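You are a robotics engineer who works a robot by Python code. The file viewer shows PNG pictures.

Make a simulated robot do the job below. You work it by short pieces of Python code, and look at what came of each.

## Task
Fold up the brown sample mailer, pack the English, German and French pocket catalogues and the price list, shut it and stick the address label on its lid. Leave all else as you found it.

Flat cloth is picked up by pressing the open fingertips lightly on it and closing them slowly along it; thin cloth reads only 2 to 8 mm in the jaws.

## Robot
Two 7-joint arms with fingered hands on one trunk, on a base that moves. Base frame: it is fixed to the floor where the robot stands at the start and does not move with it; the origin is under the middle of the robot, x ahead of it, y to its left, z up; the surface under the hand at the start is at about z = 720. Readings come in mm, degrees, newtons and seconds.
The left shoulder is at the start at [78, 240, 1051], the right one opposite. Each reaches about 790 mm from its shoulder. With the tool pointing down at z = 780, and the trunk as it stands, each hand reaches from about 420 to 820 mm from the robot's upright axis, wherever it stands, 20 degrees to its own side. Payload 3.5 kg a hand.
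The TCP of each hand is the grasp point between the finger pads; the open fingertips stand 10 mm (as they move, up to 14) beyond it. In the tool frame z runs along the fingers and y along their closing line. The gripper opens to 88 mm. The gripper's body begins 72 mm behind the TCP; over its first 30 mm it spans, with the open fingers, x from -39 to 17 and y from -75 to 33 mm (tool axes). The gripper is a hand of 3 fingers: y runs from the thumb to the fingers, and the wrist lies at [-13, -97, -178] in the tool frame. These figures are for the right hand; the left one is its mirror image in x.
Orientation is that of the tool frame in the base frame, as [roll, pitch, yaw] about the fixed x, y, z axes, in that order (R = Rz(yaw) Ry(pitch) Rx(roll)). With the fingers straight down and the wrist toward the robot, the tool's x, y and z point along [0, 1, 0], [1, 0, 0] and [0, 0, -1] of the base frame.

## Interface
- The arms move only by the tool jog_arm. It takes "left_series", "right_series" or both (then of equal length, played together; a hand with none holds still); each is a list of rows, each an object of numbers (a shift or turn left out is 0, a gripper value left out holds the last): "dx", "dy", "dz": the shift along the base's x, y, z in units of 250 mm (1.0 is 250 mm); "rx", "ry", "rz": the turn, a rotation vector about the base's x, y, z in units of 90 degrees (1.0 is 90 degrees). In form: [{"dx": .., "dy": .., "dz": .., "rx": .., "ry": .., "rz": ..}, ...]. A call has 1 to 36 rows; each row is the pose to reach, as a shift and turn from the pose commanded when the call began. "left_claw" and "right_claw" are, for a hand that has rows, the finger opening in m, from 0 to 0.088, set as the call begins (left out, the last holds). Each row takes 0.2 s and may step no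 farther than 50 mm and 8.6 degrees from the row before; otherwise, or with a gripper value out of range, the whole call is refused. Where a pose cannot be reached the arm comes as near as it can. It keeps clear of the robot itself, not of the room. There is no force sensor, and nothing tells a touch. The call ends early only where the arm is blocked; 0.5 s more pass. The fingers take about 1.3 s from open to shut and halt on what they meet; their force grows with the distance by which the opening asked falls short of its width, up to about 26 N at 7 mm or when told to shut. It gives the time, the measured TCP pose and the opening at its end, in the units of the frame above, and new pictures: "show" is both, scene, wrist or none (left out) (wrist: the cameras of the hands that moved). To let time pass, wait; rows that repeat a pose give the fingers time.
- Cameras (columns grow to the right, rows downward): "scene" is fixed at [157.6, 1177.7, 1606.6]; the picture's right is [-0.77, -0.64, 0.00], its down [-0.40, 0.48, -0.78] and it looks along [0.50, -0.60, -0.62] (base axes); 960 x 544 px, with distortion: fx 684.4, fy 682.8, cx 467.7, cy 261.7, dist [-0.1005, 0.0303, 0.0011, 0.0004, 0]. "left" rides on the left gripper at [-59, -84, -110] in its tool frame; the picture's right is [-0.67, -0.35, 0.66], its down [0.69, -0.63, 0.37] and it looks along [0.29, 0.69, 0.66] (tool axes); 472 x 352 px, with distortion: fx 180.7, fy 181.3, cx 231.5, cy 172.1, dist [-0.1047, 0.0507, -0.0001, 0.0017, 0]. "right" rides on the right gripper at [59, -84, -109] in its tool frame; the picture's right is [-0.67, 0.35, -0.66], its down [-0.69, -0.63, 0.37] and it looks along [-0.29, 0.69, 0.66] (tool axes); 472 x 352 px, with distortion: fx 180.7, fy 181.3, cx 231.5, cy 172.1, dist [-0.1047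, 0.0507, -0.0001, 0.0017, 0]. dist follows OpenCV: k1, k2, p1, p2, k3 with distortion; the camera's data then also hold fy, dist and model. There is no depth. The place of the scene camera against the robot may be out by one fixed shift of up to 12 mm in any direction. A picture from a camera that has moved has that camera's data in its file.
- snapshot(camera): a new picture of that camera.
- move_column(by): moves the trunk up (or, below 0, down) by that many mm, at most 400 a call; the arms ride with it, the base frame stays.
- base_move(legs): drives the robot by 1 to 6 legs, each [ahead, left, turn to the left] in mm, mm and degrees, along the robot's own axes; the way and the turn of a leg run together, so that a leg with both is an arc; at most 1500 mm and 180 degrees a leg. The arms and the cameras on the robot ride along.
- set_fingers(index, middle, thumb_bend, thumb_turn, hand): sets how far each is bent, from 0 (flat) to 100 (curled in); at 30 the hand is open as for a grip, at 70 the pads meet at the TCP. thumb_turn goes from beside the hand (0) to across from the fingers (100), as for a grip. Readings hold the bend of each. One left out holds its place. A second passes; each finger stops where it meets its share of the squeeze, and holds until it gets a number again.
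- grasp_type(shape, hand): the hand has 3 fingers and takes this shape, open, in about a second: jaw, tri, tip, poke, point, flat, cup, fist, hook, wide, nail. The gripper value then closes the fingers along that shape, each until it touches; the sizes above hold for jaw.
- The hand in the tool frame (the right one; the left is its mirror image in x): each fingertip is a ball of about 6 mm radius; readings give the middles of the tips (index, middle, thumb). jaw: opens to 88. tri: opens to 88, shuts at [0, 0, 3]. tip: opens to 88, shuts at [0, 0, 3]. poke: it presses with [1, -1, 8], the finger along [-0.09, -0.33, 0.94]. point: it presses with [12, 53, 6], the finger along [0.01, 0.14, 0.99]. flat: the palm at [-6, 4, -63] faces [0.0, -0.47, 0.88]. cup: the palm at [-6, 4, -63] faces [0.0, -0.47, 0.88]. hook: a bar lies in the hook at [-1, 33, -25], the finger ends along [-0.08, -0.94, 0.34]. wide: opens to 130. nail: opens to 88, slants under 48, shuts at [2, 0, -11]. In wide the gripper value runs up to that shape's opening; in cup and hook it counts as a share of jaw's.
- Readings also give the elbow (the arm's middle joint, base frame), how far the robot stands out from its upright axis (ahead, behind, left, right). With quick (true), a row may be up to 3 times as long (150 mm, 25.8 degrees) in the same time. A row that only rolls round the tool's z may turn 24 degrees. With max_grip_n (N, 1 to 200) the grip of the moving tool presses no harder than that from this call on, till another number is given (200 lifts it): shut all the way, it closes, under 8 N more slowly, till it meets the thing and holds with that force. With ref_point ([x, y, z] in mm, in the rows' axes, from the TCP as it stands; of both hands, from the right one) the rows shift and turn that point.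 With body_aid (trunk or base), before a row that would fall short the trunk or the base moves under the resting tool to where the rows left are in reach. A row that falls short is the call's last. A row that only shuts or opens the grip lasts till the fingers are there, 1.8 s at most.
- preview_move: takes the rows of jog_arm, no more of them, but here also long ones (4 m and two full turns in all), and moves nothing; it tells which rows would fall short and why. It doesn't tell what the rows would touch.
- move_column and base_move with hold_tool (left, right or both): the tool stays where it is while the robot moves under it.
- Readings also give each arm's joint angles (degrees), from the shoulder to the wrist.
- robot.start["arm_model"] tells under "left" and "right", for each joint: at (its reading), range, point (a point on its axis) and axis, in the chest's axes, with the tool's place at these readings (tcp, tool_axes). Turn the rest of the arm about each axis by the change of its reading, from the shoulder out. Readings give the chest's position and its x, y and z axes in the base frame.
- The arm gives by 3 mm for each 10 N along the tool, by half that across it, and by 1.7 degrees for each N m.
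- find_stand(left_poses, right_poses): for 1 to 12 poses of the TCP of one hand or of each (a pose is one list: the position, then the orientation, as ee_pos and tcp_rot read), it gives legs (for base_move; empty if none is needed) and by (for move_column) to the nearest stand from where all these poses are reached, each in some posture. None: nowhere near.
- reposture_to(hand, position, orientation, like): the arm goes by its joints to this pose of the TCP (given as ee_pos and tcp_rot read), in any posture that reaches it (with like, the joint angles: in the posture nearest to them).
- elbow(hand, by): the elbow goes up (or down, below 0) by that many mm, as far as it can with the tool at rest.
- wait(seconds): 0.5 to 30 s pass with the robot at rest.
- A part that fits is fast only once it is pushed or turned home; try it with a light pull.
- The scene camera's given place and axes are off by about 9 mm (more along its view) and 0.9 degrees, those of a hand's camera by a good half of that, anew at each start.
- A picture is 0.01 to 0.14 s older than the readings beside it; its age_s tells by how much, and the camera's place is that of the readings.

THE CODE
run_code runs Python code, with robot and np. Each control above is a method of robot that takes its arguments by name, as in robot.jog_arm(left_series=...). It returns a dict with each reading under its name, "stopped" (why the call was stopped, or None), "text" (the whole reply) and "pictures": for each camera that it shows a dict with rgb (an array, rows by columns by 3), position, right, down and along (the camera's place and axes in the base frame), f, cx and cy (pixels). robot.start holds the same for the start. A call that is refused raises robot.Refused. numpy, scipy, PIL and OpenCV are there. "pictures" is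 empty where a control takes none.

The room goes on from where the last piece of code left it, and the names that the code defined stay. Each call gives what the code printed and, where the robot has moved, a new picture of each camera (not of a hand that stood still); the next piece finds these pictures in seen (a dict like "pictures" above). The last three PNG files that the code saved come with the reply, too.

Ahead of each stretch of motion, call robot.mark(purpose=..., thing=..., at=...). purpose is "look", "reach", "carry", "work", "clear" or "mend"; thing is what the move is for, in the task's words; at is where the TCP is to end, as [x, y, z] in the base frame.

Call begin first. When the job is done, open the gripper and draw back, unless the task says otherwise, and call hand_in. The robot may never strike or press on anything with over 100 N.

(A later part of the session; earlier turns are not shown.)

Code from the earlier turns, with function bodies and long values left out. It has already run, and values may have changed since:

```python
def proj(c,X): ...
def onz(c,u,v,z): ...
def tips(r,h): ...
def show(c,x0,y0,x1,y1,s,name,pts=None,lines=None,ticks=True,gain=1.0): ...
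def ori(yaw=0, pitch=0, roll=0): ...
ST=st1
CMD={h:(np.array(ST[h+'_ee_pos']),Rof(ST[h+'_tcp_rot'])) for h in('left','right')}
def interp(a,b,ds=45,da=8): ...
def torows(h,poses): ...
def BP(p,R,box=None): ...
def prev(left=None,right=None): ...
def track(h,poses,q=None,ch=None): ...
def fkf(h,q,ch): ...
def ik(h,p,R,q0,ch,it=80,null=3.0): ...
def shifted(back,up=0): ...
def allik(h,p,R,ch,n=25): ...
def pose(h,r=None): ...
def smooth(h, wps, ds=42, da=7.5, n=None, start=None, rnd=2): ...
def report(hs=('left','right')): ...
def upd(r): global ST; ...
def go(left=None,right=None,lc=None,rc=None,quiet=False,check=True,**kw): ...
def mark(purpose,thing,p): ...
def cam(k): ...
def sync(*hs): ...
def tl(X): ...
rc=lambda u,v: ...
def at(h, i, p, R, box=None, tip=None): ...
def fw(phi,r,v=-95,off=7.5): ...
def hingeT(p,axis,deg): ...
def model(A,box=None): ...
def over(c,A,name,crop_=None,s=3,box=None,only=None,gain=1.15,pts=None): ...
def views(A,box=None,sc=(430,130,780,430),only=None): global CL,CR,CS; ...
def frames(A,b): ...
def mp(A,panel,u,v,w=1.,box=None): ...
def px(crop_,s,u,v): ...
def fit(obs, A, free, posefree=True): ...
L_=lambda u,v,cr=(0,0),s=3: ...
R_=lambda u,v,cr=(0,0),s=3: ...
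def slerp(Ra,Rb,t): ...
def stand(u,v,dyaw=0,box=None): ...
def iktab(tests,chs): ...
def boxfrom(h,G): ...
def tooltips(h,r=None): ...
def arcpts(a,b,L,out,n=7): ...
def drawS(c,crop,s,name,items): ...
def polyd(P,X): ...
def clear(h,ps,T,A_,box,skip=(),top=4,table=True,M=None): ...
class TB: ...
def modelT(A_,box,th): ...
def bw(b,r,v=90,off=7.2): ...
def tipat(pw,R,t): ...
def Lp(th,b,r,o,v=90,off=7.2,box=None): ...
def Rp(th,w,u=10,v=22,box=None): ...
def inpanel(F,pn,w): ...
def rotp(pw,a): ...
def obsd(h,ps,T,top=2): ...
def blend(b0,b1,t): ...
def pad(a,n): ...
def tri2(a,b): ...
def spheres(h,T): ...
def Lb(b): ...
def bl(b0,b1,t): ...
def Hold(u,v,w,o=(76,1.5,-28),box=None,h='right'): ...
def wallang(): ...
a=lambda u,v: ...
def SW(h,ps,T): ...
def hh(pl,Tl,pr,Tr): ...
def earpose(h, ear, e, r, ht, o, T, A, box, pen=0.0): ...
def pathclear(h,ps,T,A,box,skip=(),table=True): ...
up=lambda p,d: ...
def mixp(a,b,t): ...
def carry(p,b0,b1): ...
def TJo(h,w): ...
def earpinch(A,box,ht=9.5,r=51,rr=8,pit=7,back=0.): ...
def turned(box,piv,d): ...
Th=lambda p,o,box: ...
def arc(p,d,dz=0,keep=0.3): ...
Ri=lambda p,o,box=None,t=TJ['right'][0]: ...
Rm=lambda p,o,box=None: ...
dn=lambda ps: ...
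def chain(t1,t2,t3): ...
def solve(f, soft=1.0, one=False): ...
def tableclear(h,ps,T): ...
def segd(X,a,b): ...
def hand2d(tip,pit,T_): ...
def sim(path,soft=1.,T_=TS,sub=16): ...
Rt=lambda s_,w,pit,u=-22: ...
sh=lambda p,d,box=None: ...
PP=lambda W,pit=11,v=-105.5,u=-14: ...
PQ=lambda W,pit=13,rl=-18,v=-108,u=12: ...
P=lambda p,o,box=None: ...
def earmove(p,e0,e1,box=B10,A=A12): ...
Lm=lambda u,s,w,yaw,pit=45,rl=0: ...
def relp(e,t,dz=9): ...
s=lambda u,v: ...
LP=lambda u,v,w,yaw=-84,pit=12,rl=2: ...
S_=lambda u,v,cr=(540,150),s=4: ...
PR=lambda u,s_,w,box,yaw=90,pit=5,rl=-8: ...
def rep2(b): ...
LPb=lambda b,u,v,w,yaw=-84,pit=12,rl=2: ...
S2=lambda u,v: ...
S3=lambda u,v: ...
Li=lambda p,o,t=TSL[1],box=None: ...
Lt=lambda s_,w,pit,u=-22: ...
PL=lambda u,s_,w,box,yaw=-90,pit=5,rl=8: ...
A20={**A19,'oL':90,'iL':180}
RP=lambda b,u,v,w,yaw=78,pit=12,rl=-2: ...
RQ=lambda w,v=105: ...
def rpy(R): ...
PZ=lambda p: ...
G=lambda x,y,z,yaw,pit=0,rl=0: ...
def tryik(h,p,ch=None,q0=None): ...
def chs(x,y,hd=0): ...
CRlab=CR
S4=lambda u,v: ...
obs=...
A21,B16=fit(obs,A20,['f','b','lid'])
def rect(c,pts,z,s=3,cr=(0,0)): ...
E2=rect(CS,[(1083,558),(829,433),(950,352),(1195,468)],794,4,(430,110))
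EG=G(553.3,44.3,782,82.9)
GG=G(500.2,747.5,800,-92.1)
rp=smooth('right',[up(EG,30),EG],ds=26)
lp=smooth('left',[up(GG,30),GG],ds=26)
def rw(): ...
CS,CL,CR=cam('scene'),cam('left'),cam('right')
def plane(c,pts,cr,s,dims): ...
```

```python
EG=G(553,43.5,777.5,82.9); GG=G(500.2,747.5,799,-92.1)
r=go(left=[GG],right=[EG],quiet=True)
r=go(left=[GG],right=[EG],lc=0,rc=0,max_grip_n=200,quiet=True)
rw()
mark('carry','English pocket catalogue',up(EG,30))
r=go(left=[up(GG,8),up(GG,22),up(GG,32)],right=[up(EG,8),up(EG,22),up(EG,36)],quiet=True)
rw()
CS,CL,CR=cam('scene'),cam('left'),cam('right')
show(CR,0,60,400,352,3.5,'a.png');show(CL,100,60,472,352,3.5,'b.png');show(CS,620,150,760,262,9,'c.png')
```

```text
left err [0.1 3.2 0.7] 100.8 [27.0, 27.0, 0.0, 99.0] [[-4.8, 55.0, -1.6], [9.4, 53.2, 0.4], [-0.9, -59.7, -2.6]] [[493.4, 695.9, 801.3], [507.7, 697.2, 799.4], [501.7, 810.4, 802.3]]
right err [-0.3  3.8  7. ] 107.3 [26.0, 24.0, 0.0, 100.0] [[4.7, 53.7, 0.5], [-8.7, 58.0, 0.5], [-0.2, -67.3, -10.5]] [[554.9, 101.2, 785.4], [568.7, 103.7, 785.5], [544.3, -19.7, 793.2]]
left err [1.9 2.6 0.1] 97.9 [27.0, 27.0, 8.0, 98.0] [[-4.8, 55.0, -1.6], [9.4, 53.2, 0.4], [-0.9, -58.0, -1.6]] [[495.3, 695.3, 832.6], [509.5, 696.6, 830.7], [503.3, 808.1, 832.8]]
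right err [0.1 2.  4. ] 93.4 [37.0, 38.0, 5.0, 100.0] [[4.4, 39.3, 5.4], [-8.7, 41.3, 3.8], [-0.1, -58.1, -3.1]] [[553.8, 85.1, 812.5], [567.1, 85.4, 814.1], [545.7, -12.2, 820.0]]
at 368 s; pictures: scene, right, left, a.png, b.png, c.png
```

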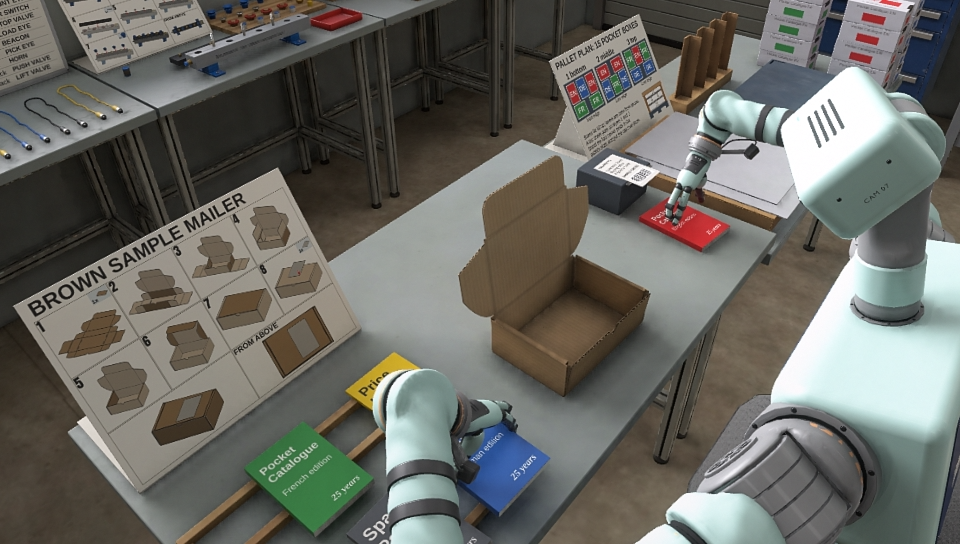

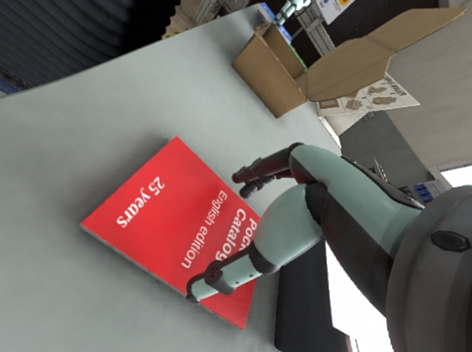

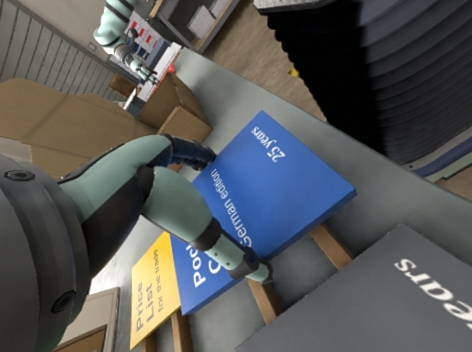

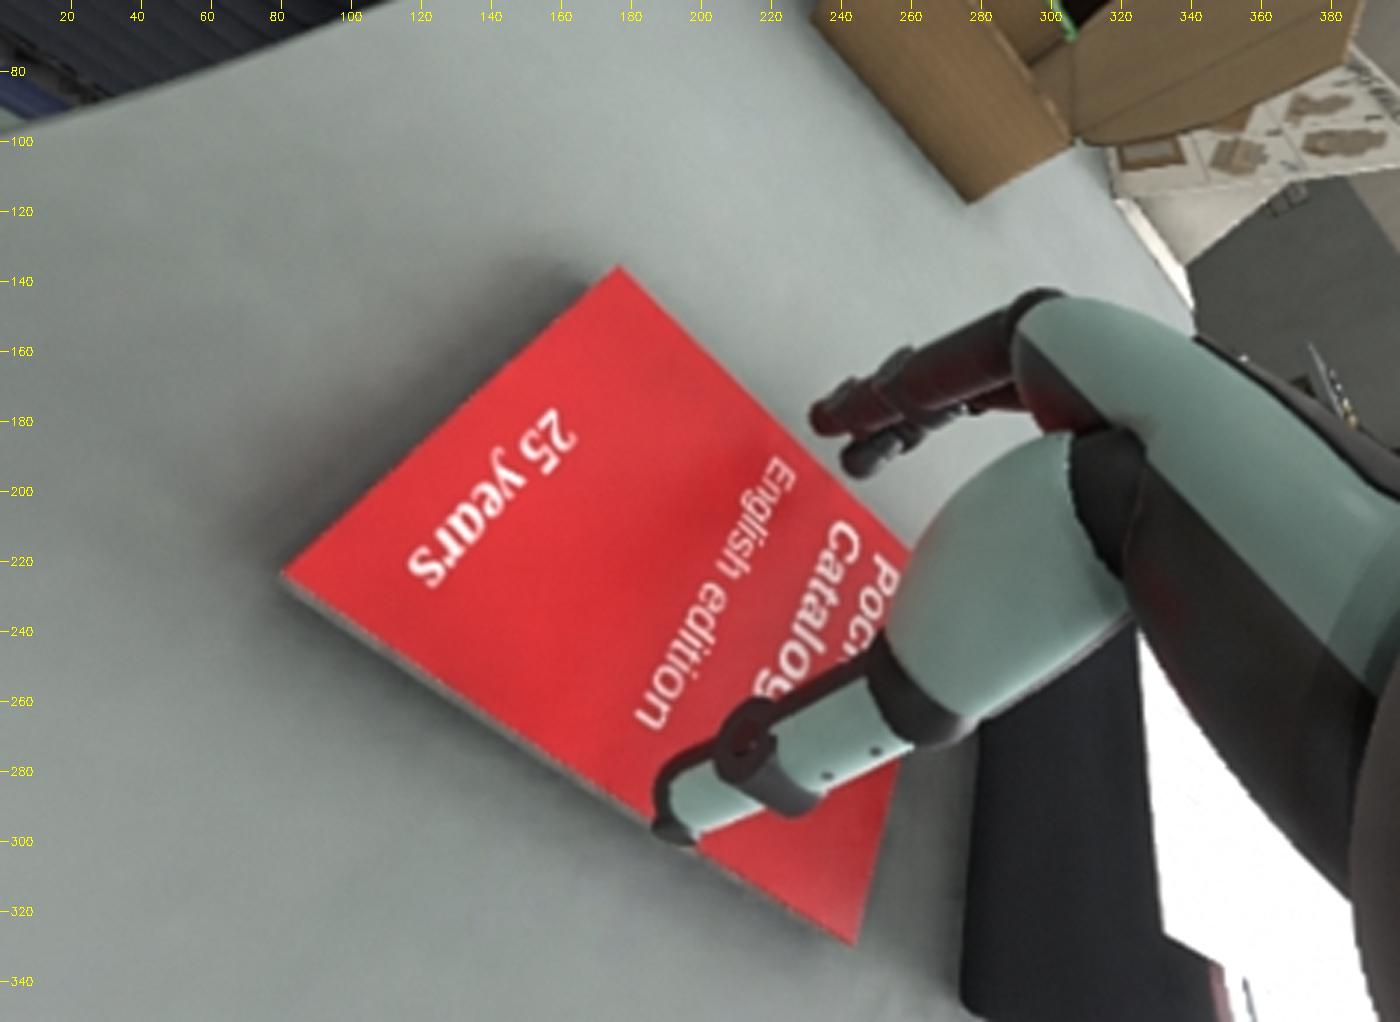

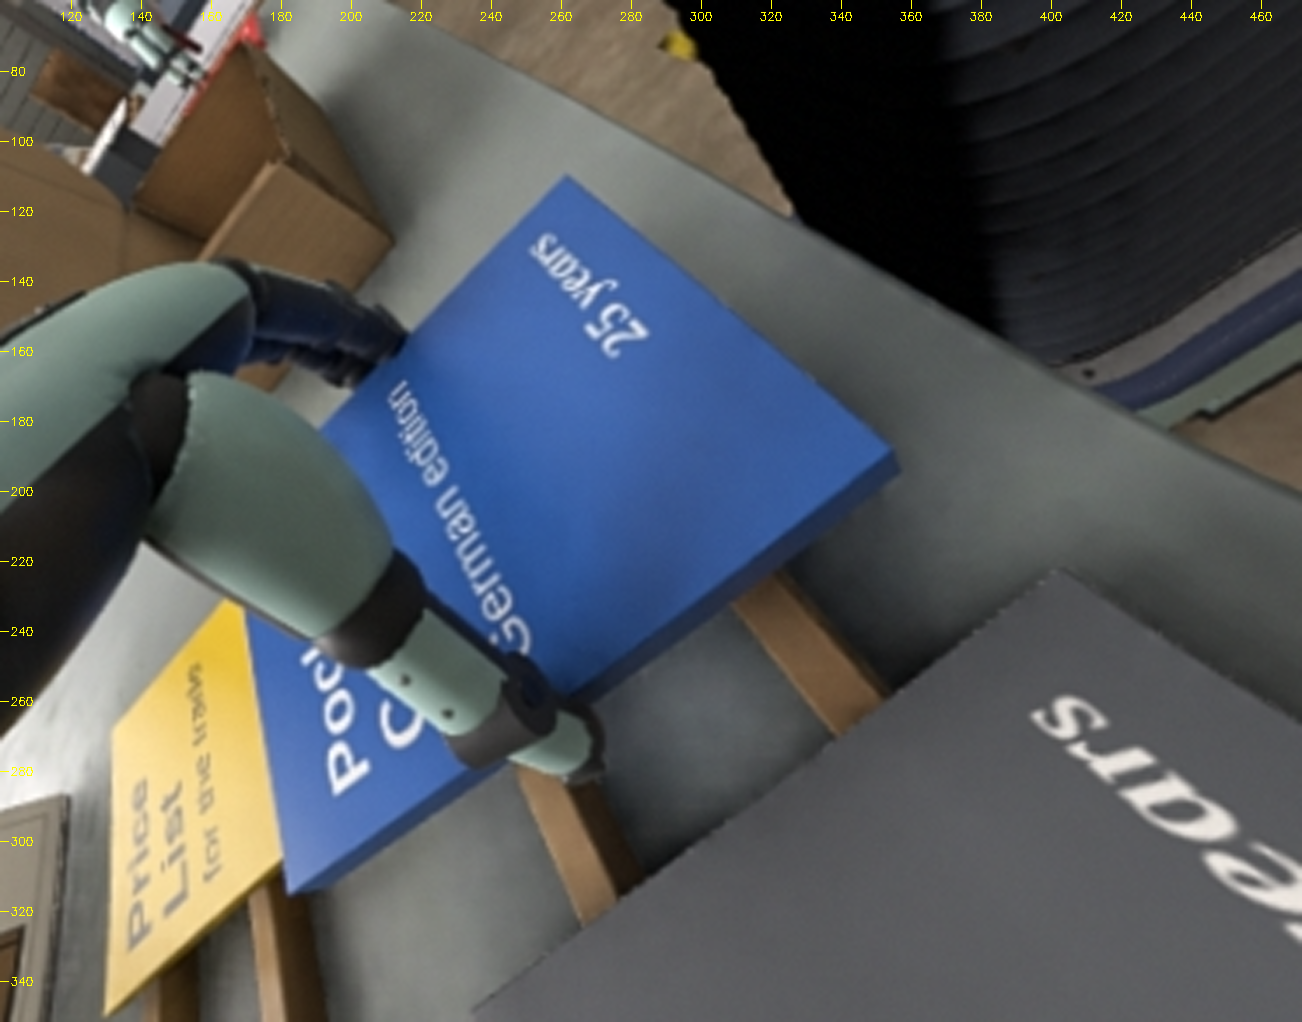

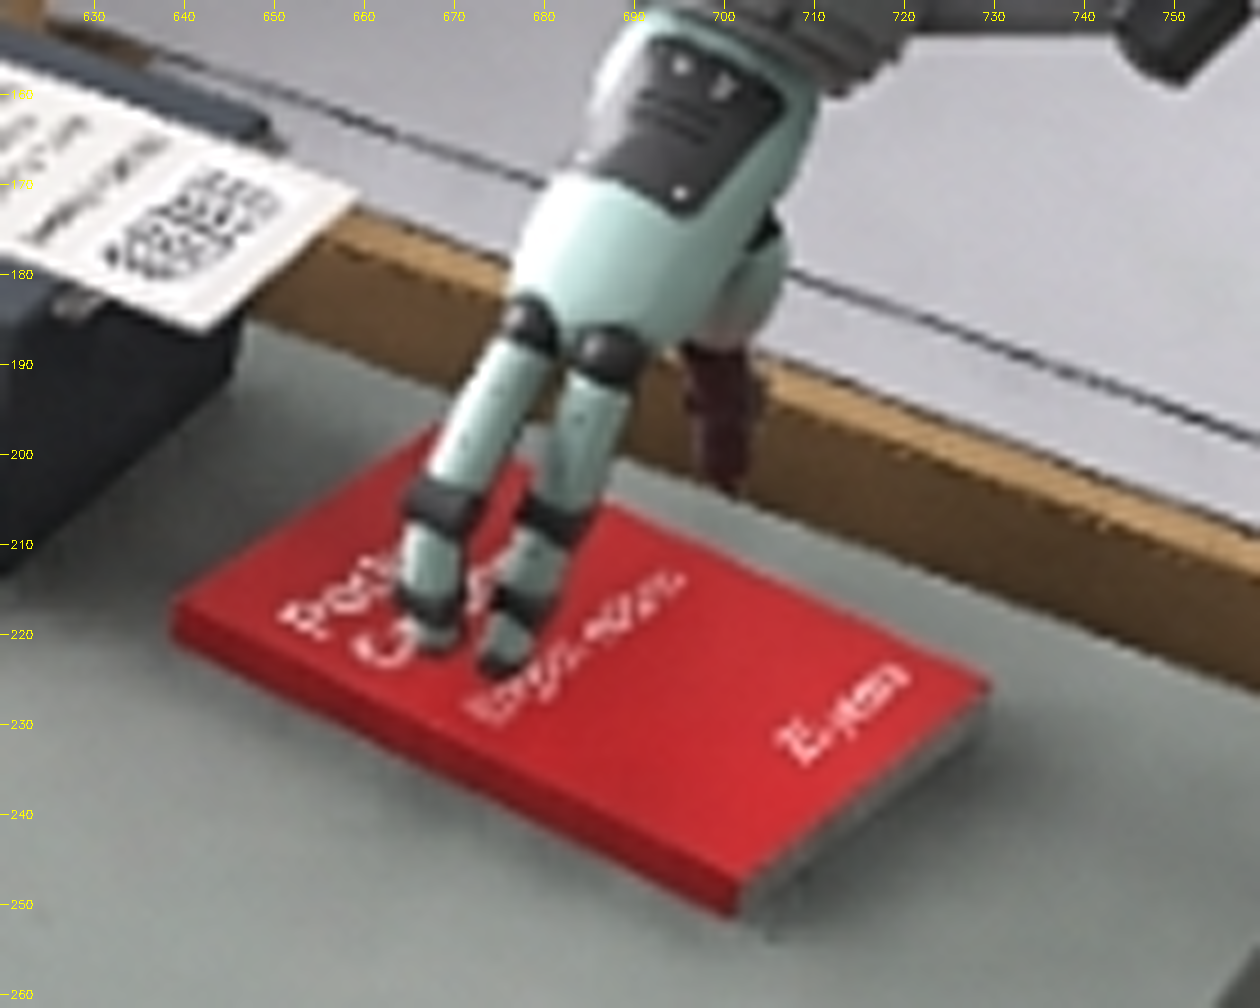

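```python
z,d,E=plane(CR,[(619,265),(279,572),(856,945)],(0,60),3.5,[105,148]); print(z,d,E)
E=np.array(E); ce=(E[0]+E[2])/2; ang=np.degrees(np.arctan2(*(E[2]-E[1])[::-1])); print(ce,ang)
er=pose('right')[0]-CMD['right'][0]; print(er)
EG=G(ce[0]+0.5,ce[1]-2.8,779,90+ang,1.5)
mark('mend','English pocket catalogue',EG)
r=go(right=[up(EG,34)],rc=112,quiet=True)
r=upd(robot.wait(seconds=0.5)); print(ST['right_gripper_width'],ST['right_fingertips'])
if ST['right_gripper_width']>108:
    r=go(right=[up(EG,16),up(EG,5),EG],quiet=True)
rw()
CR=cam('right');show(CR,0,60,400,352,3.5,'a.png')
```

```text
790.75 [104.4 148.2] [[484.6, 99.2], [471.6, -4.5], [618.7, -22.1]]
[551.65  38.55] -6.822805980962813
[0.1 2.  4. ]
112.1 [[4.9, 61.1, -5.1], [-8.9, 61.8, -3.9], [0.5, -62.6, -6.4]]
left err [1.6 2.5 0.3] 97.6 [27.0, 27.0, 8.0, 97.0] [[-4.8, 55.0, -1.6], [9.4, 53.2, 0.4], [-0.9, -58.0, -3.5]] [[494.8, 695.2, 832.8], [509.1, 696.5, 830.9], [503.2, 808.0, 834.9]]
right err [1.2 1.  4.2] 112.1 [22.0, 22.0, 0.0, 100.0] [[4.9, 61.1, -5.1], [-8.9, 61.8, -3.9], [-0.2, -63.4, -5.5]] [[555.9, 97.7, 790.4], [569.6, 96.8, 789.2], [546.0, -26.4, 786.5]]
at 371 s; pictures: scene, right, a.png
```

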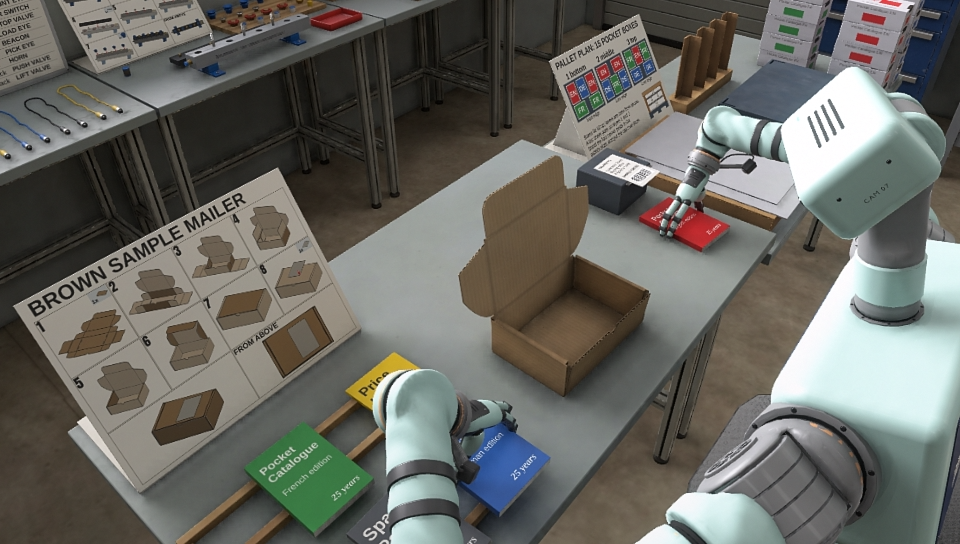

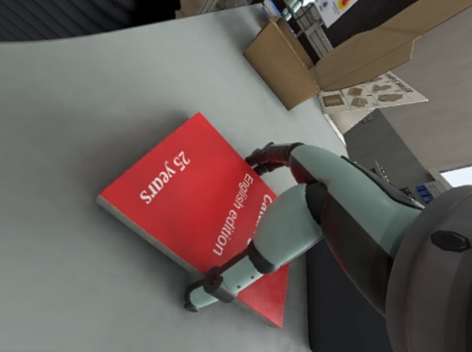

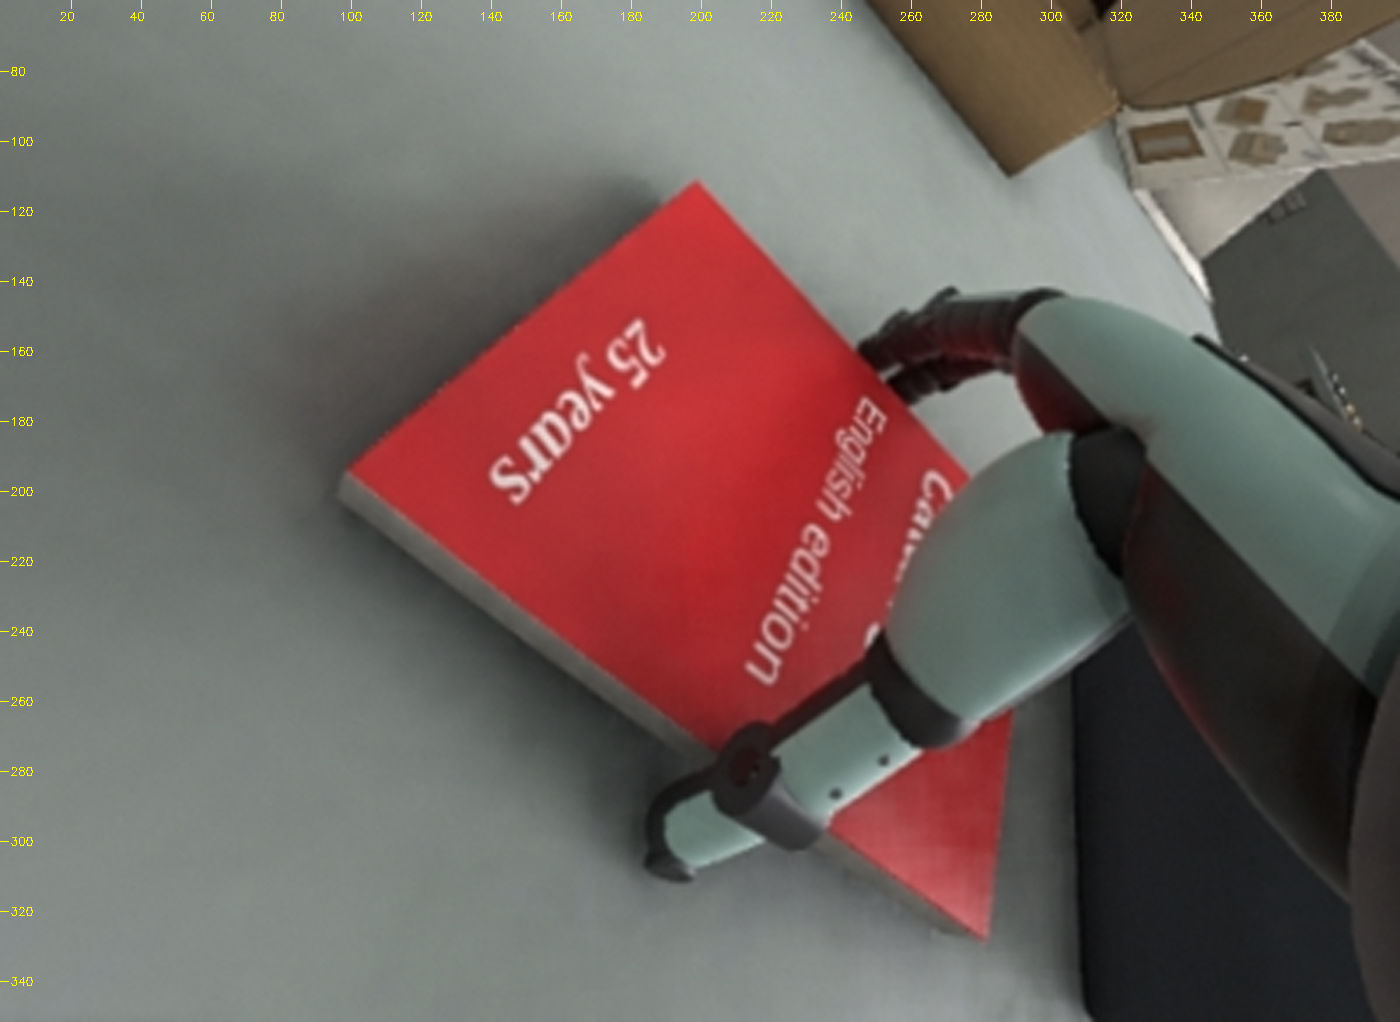

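```python
r=go(right=[CMD['right']],rc=0,max_grip_n=200,quiet=True)
r=upd(robot.wait(seconds=0.6))
rw()
t=np.array(ST['right_fingertips'])
if t[2,1]>-62 and t[0,1]>48:
    mark('carry','English pocket catalogue',up(EG,30))
    r=go(right=[up(EG,8),up(EG,20),up(EG,34)],quiet=True); rw()
CR=cam('right');show(CR,0,60,400,352,3.5,'a.png')
```

```text
left err [1.5 3.  0. ] 97.7 [28.0, 27.0, 7.0, 98.0] [[-4.8, 55.0, -1.6], [9.4, 53.2, 0.4], [-0.6, -58.6, -3.8]] [[494.7, 695.7, 832.6], [509.0, 697.0, 830.7], [503.4, 809.1, 834.8]]
right err [0.8 3.5 6.2] 106.4 [23.0, 26.0, 0.0, 100.0] [[5.4, 60.3, -4.1], [-9.1, 56.1, 1.8], [0.0, -62.2, -6.0]] [[554.9, 99.5, 792.1], [568.8, 93.8, 786.0], [545.5, -22.8, 788.3]]
at 372 s; pictures: scene, right, a.png
```

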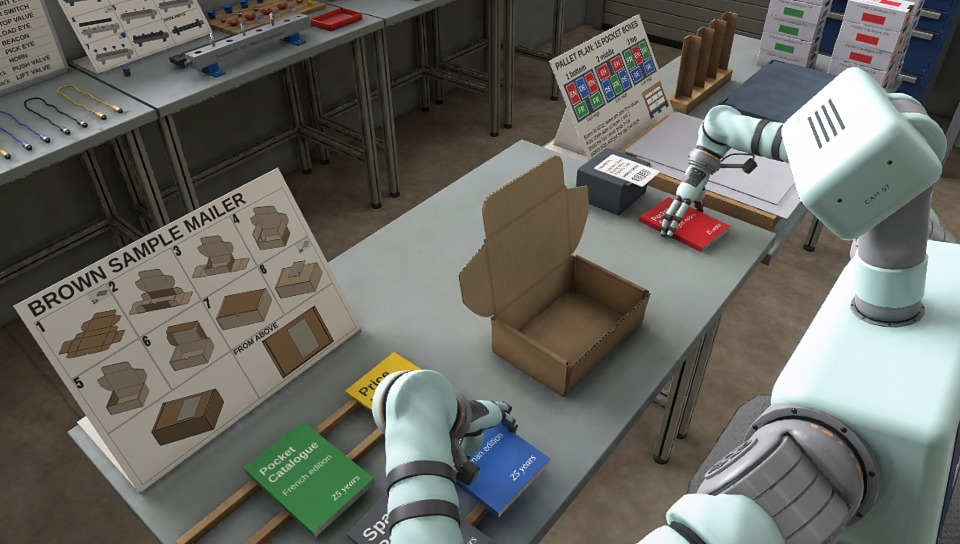

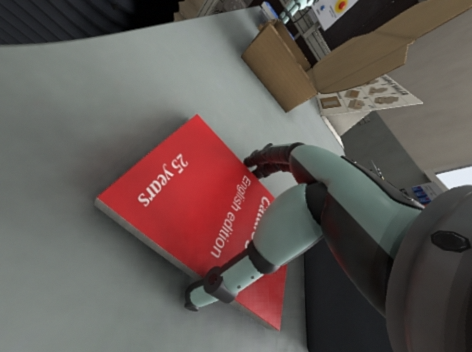

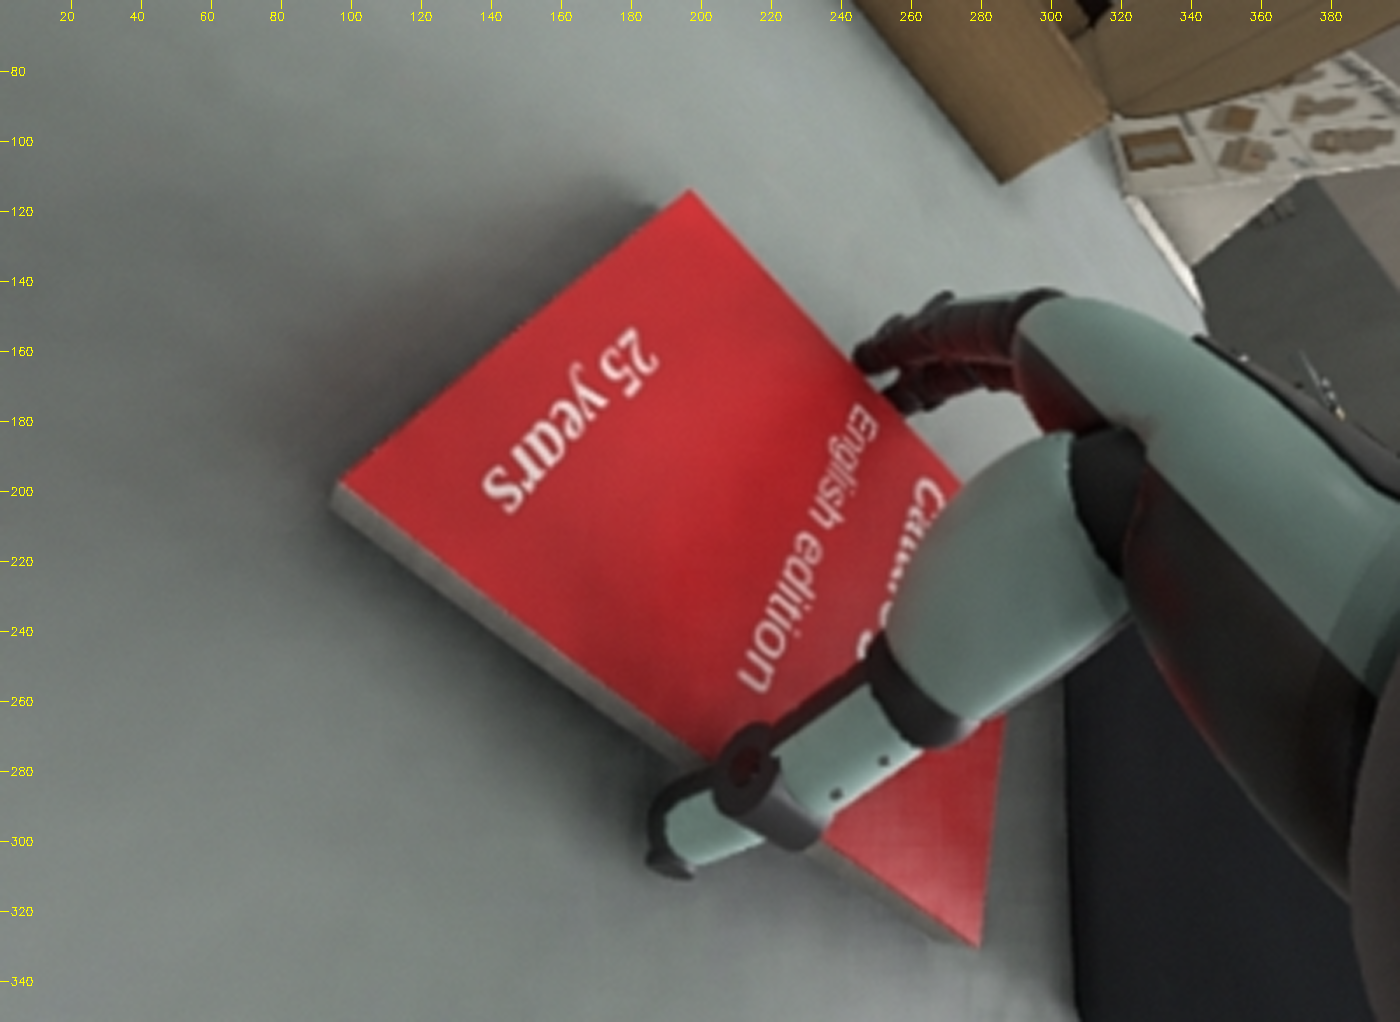

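```python
r=upd(robot.wait(seconds=1.0)); rw()
CR=cam('right');show(CR,160,120,310,330,6,'a.png',gain=1.5)
CS=cam('scene');show(CS,650,195,720,245,16,'b.png',gain=1.3)
print(plane(CR,[(689,188),(340,483),(979,947)],(0,60),3.5,[105,148]))
```

```text
left err [1.4 3.  0.1] 97.7 [28.0, 27.0, 7.0, 98.0] [[-4.8, 55.0, -1.6], [9.4, 53.2, 0.4], [-0.6, -58.6, -3.8]] [[494.6, 695.7, 832.6], [508.9, 697.0, 830.7], [503.3, 809.1, 835.0]]
right err [1.3 2.  5.9] 101.5 [27.0, 27.0, 2.0, 98.0] [[4.8, 54.8, -2.2], [-10.0, 55.1, 1.1], [0.2, -56.8, -3.0]] [[555.1, 92.6, 789.3], [569.9, 91.3, 786.0], [546.7, -18.8, 785.6]]
(np.float64(790.75), array([104.4, 148.5]), [[485.4, 99.9], [473.2, -3.8], [620.6, -21.8]])
at 373 s; pictures: scene, right, a.png, b.png
```

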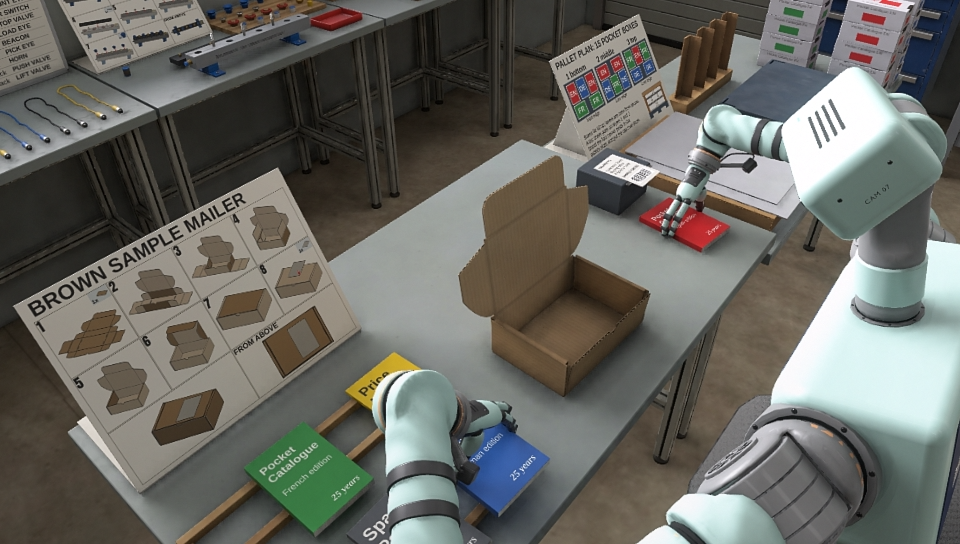

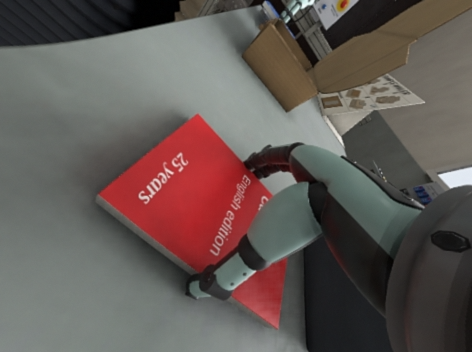

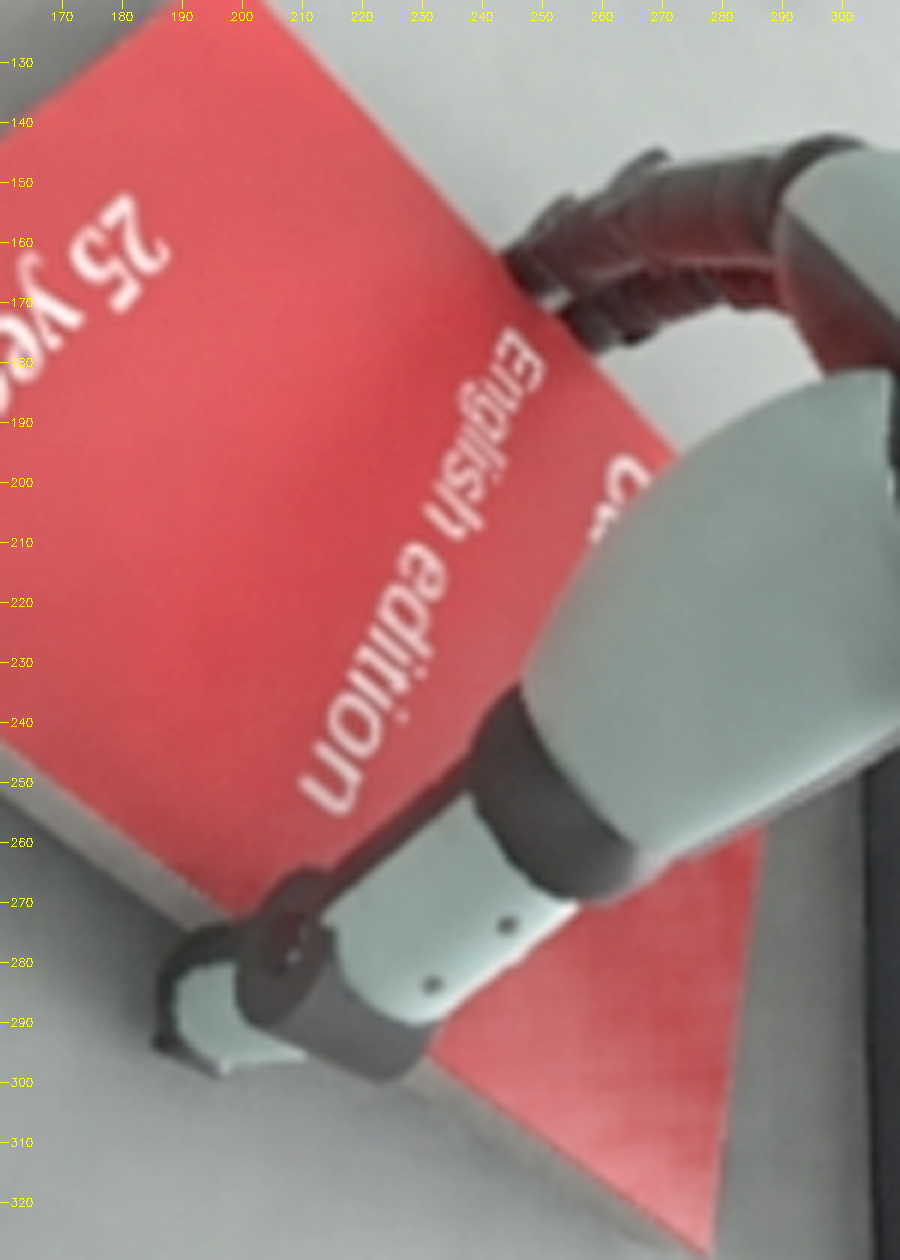

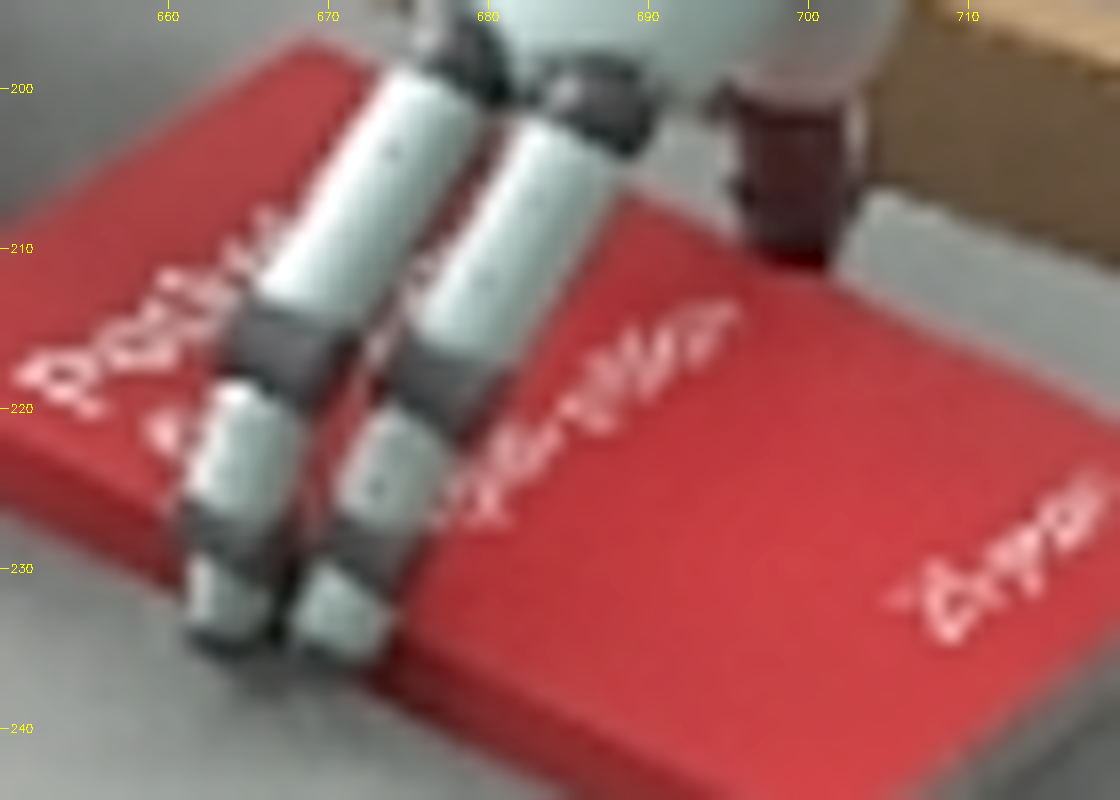

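```python
mark('carry','English pocket catalogue',up(EG,36))
r=go(right=[up(EG,8),up(EG,20),up(EG,36)],quiet=True); rw()
CR=cam('right');show(CR,0,60,400,352,3.5,'a.png')
def bookpts(ps,c=(0,0,0),th=12):
    g=[(x,y) for x in np.linspace(-74,74,13) for y in (-52.5,52.5)]+[(x,y) for y in np.linspace(-52.5,52.5,9) for x in (-74,74)]
    Q=np.array([[x+c[0],y+c[1],c[2]+z] for x,y in g for z in (-th/2,th/2)]); return ps[0]+Q@ps[1].T
def bookclear(ps,A,box,c=(0,0,0),skip=('base',)):
    X=bookpts(ps,c); M=model(A,box); out=[(round(float(polyd(P_,X).min()-1.5),1),k) for k,P_ in M.items() if k[0]!='s' and k not in skip]
    return min(out)
TWR=np.array(ST['right_fingertips']); TWL=np.array(ST['left_fingertips'])
def inbox(w,pit=0,u=1,v=0,box=None): box=box or B16; return (box.W((u,v,w)),box.R@ori(0,pit,0))
wp=[G(548,55,850,80,1.5),G(512,190,888,48,1.5),G(528,370,895,6,1.5),inbox(108,1.5),inbox(84,1.5)]
rp=smooth('right',wp)
for i,p in enumerate(rp): print(i,p[0].round(),bookclear(p,A21,B16),clear('right',p,TWR,A21,B16,top=1),obsd('right',p,TWR,1))
for w in (70,50,30,8): print(w,bookclear(inbox(w,1.5),A21,B16),clear('right',inbox(w,1.5),TWR,A21,B16,top=3,skip=('base',),table=False))
print(prev(right=rp+[inbox(50,1.5),inbox(8,1.5)]))
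```

```text
left err [1.8 2.3 0.3] 97.7 [28.0, 27.0, 6.0, 98.0] [[-5.5, 53.9, -0.8], [9.4, 53.2, 0.4], [1.4, -59.4, -2.6]] [[494.3, 696.2, 832.0], [509.3, 696.3, 830.9], [505.8, 809.1, 834.0]]
right err [-1.4  1.1  2.8] 98.7 [27.0, 26.0, 14.0, 98.0] [[5.4, 55.7, -2.2], [-8.8, 54.8, 0.8], [0.8, -56.8, -2.5]] [[552.1, 92.7, 822.0], [566.1, 90.2, 818.9], [543.2, -19.4, 818.3]]
0 [549.  48. 836.] (208.5, 'lfR') [(47.9, 'table', 'mid7')] [(36.9, 'english', 'mid7')]
1 [541.  80. 856.] (179.7, 'lfR') [(67.3, 'table', 'mid7')] [(56.6, 'english', 'th7')]
2 [533. 111. 866.] (154.6, 'lfR') [(77.5, 'table', 'mid7')] [(66.8, 'english', 'th7')]
3 [525. 142. 875.] (118.9, 'oR') [(86.3, 'table', 'mid7')] [(75.6, 'english', 'th7')]
4 [518. 174. 882.] (85.6, 'oR') [(93.8, 'table', 'mid7')] [(84.9, 'english', 'th7')]
5 [515. 205. 887.] (55.7, 'oR') [(80.6, 'lfR', 'mid5')] [(102.7, 'english', 'th7')]
6 [516. 237. 890.] (33.8, 'oR') [(64.7, 'lfR', 'mid5')] [(127.1, 'english', 'th7')]
7 [519. 269. 891.] (30.8, 'oR') [(50.3, 'oR', 'idx7')] [(156.3, 'english', 'th7')]
8 [522. 300. 892.] (32.4, 'f') [(37.7, 'oR', 'idx7')] [(189.0, 'english', 'th7')]
9 [525. 333. 893.] (33.3, 'f') [(33.6, 'oR', 'mid7')] [(224.5, 'english', 'th7')]
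10 [531. 369. 894.] (31.9, 'iR') [(35.9, 'f', 'th7')] [(264.4, 'english', 'th7')]
11 [543. 409. 893.] (30.7, 'oR') [(32.4, 'lid', 'mid6')] [(264.6, 'price', 'idx7')]
12 [558. 447. 886.] (26.4, 'lid') [(19.4, 'lid', 'mid6')] [(230.8, 'price', 'idx7')]
13 [559. 451. 867.] (22.5, 'lid') [(15.0, 'lid', 'mid6')] [(220.5, 'price', 'idx7')]
70 (20.9, 'b') [(12.8, 'lid', 'mid6'), (13.2, 'b', 'idx7'), (15.8, 'f', 'th7')]
50 (19.3, 'b') [(10.4, 'b', 'mid6'), (10.8, 'lid', 'mid5'), (13.6, 'f', 'th7')]
30 (17.7, 'b') [(8.8, 'b', 'mid6'), (11.4, 'f', 'th7'), (13.2, 'lid', 'mid4')]
8 (16.0, 'b') [(7.1, 'b', 'mid6'), (8.9, 'f', 'th7'), (22.7, 'lid', 'mid3')]
every row is in reach
right fingertips at the last pose, as now bent (base frame): [[616.0, 455.0, 798.0], [614.0, 441.0, 795.0], [503.0, 458.0, 794.0]]
at 374 s; pictures: scene, right, a.png
```

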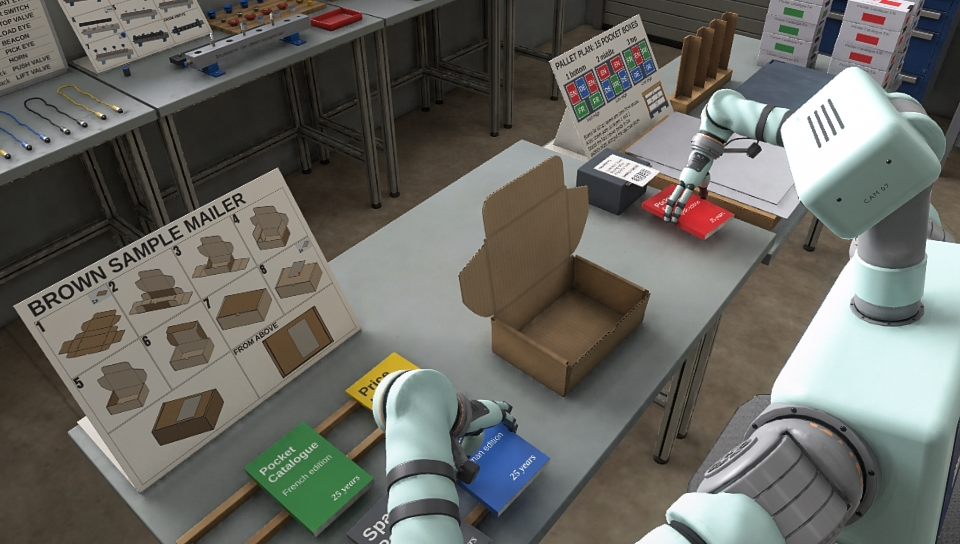

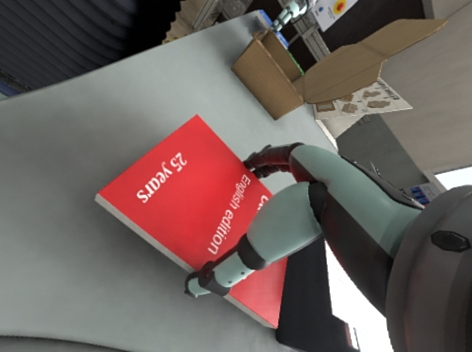

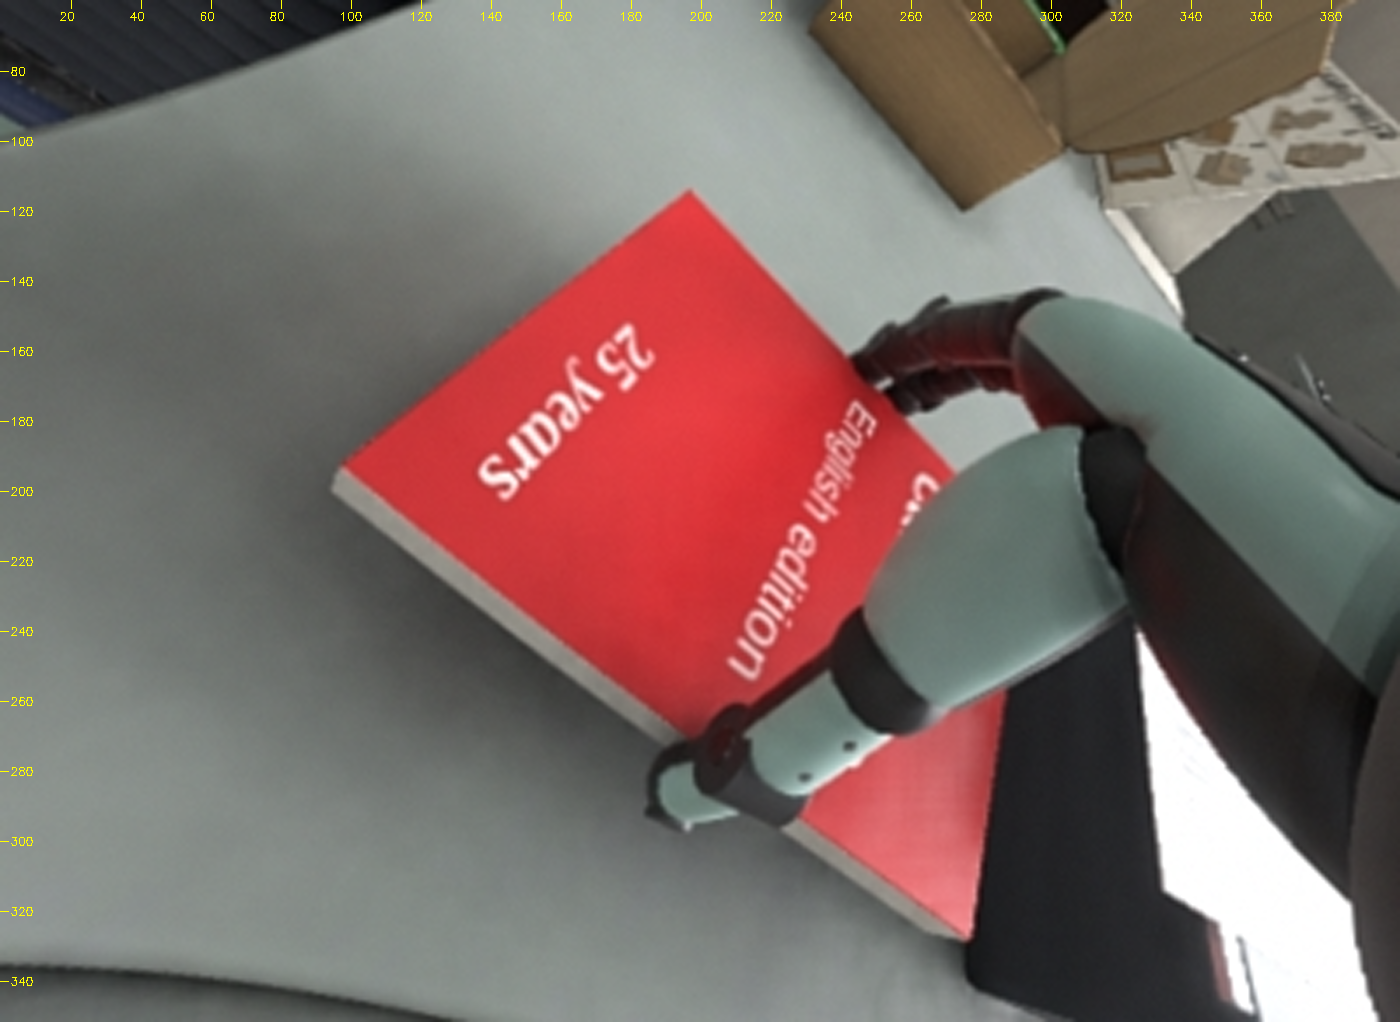

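```python
lp=smooth('left',[G(500,745,862,-88),G(508,705,888,-52)],n=len(rp))
print(min(bookclear(p,A21,B16) for p in lp), min(hh(lp[-1],TWL,p,TWR) for p in rp))
mark('carry','English pocket catalogue',inbox(8,1.5))
r=go(left=lp,right=rp,quiet=True); rw(); print(ST['right_joint angles'])
CS,CL,CR=cam('scene'),cam('left'),cam('right')
over(CS,A21,'a.png',(430,110,730,420),4,B16,None); over(CR,A21,'b.png',None,3,B16,None); over(CL,A21,'c.png',None,3,B16,None)
```

```text
(59.6, 'oL') (145.3, 'idx2', 'cam')
left err [ 1.1  1.6 -1. ] 97.5 [28.0, 28.0, 8.0, 97.0] [[-5.5, 53.9, -0.8], [9.4, 53.2, 0.4], [-0.5, -59.5, -2.9]] [[537.5, 660.5, 888.0], [548.9, 670.1, 886.8], [472.5, 753.5, 889.7]]
right err [0.2 1.2 1.3] 98.7 [28.0, 27.0, 9.0, 97.0] [[4.9, 54.2, -0.7], [-9.0, 53.3, 2.7], [-1.0, -57.6, -2.0]] [[614.0, 454.1, 871.1], [612.4, 440.3, 867.6], [502.1, 454.8, 868.1]]
[86.3, 46.3, -64.4, 125.0, 88.3, -124.5, 136.6]
at 378 s; pictures: scene, right, left, a.png, b.png, c.png
```

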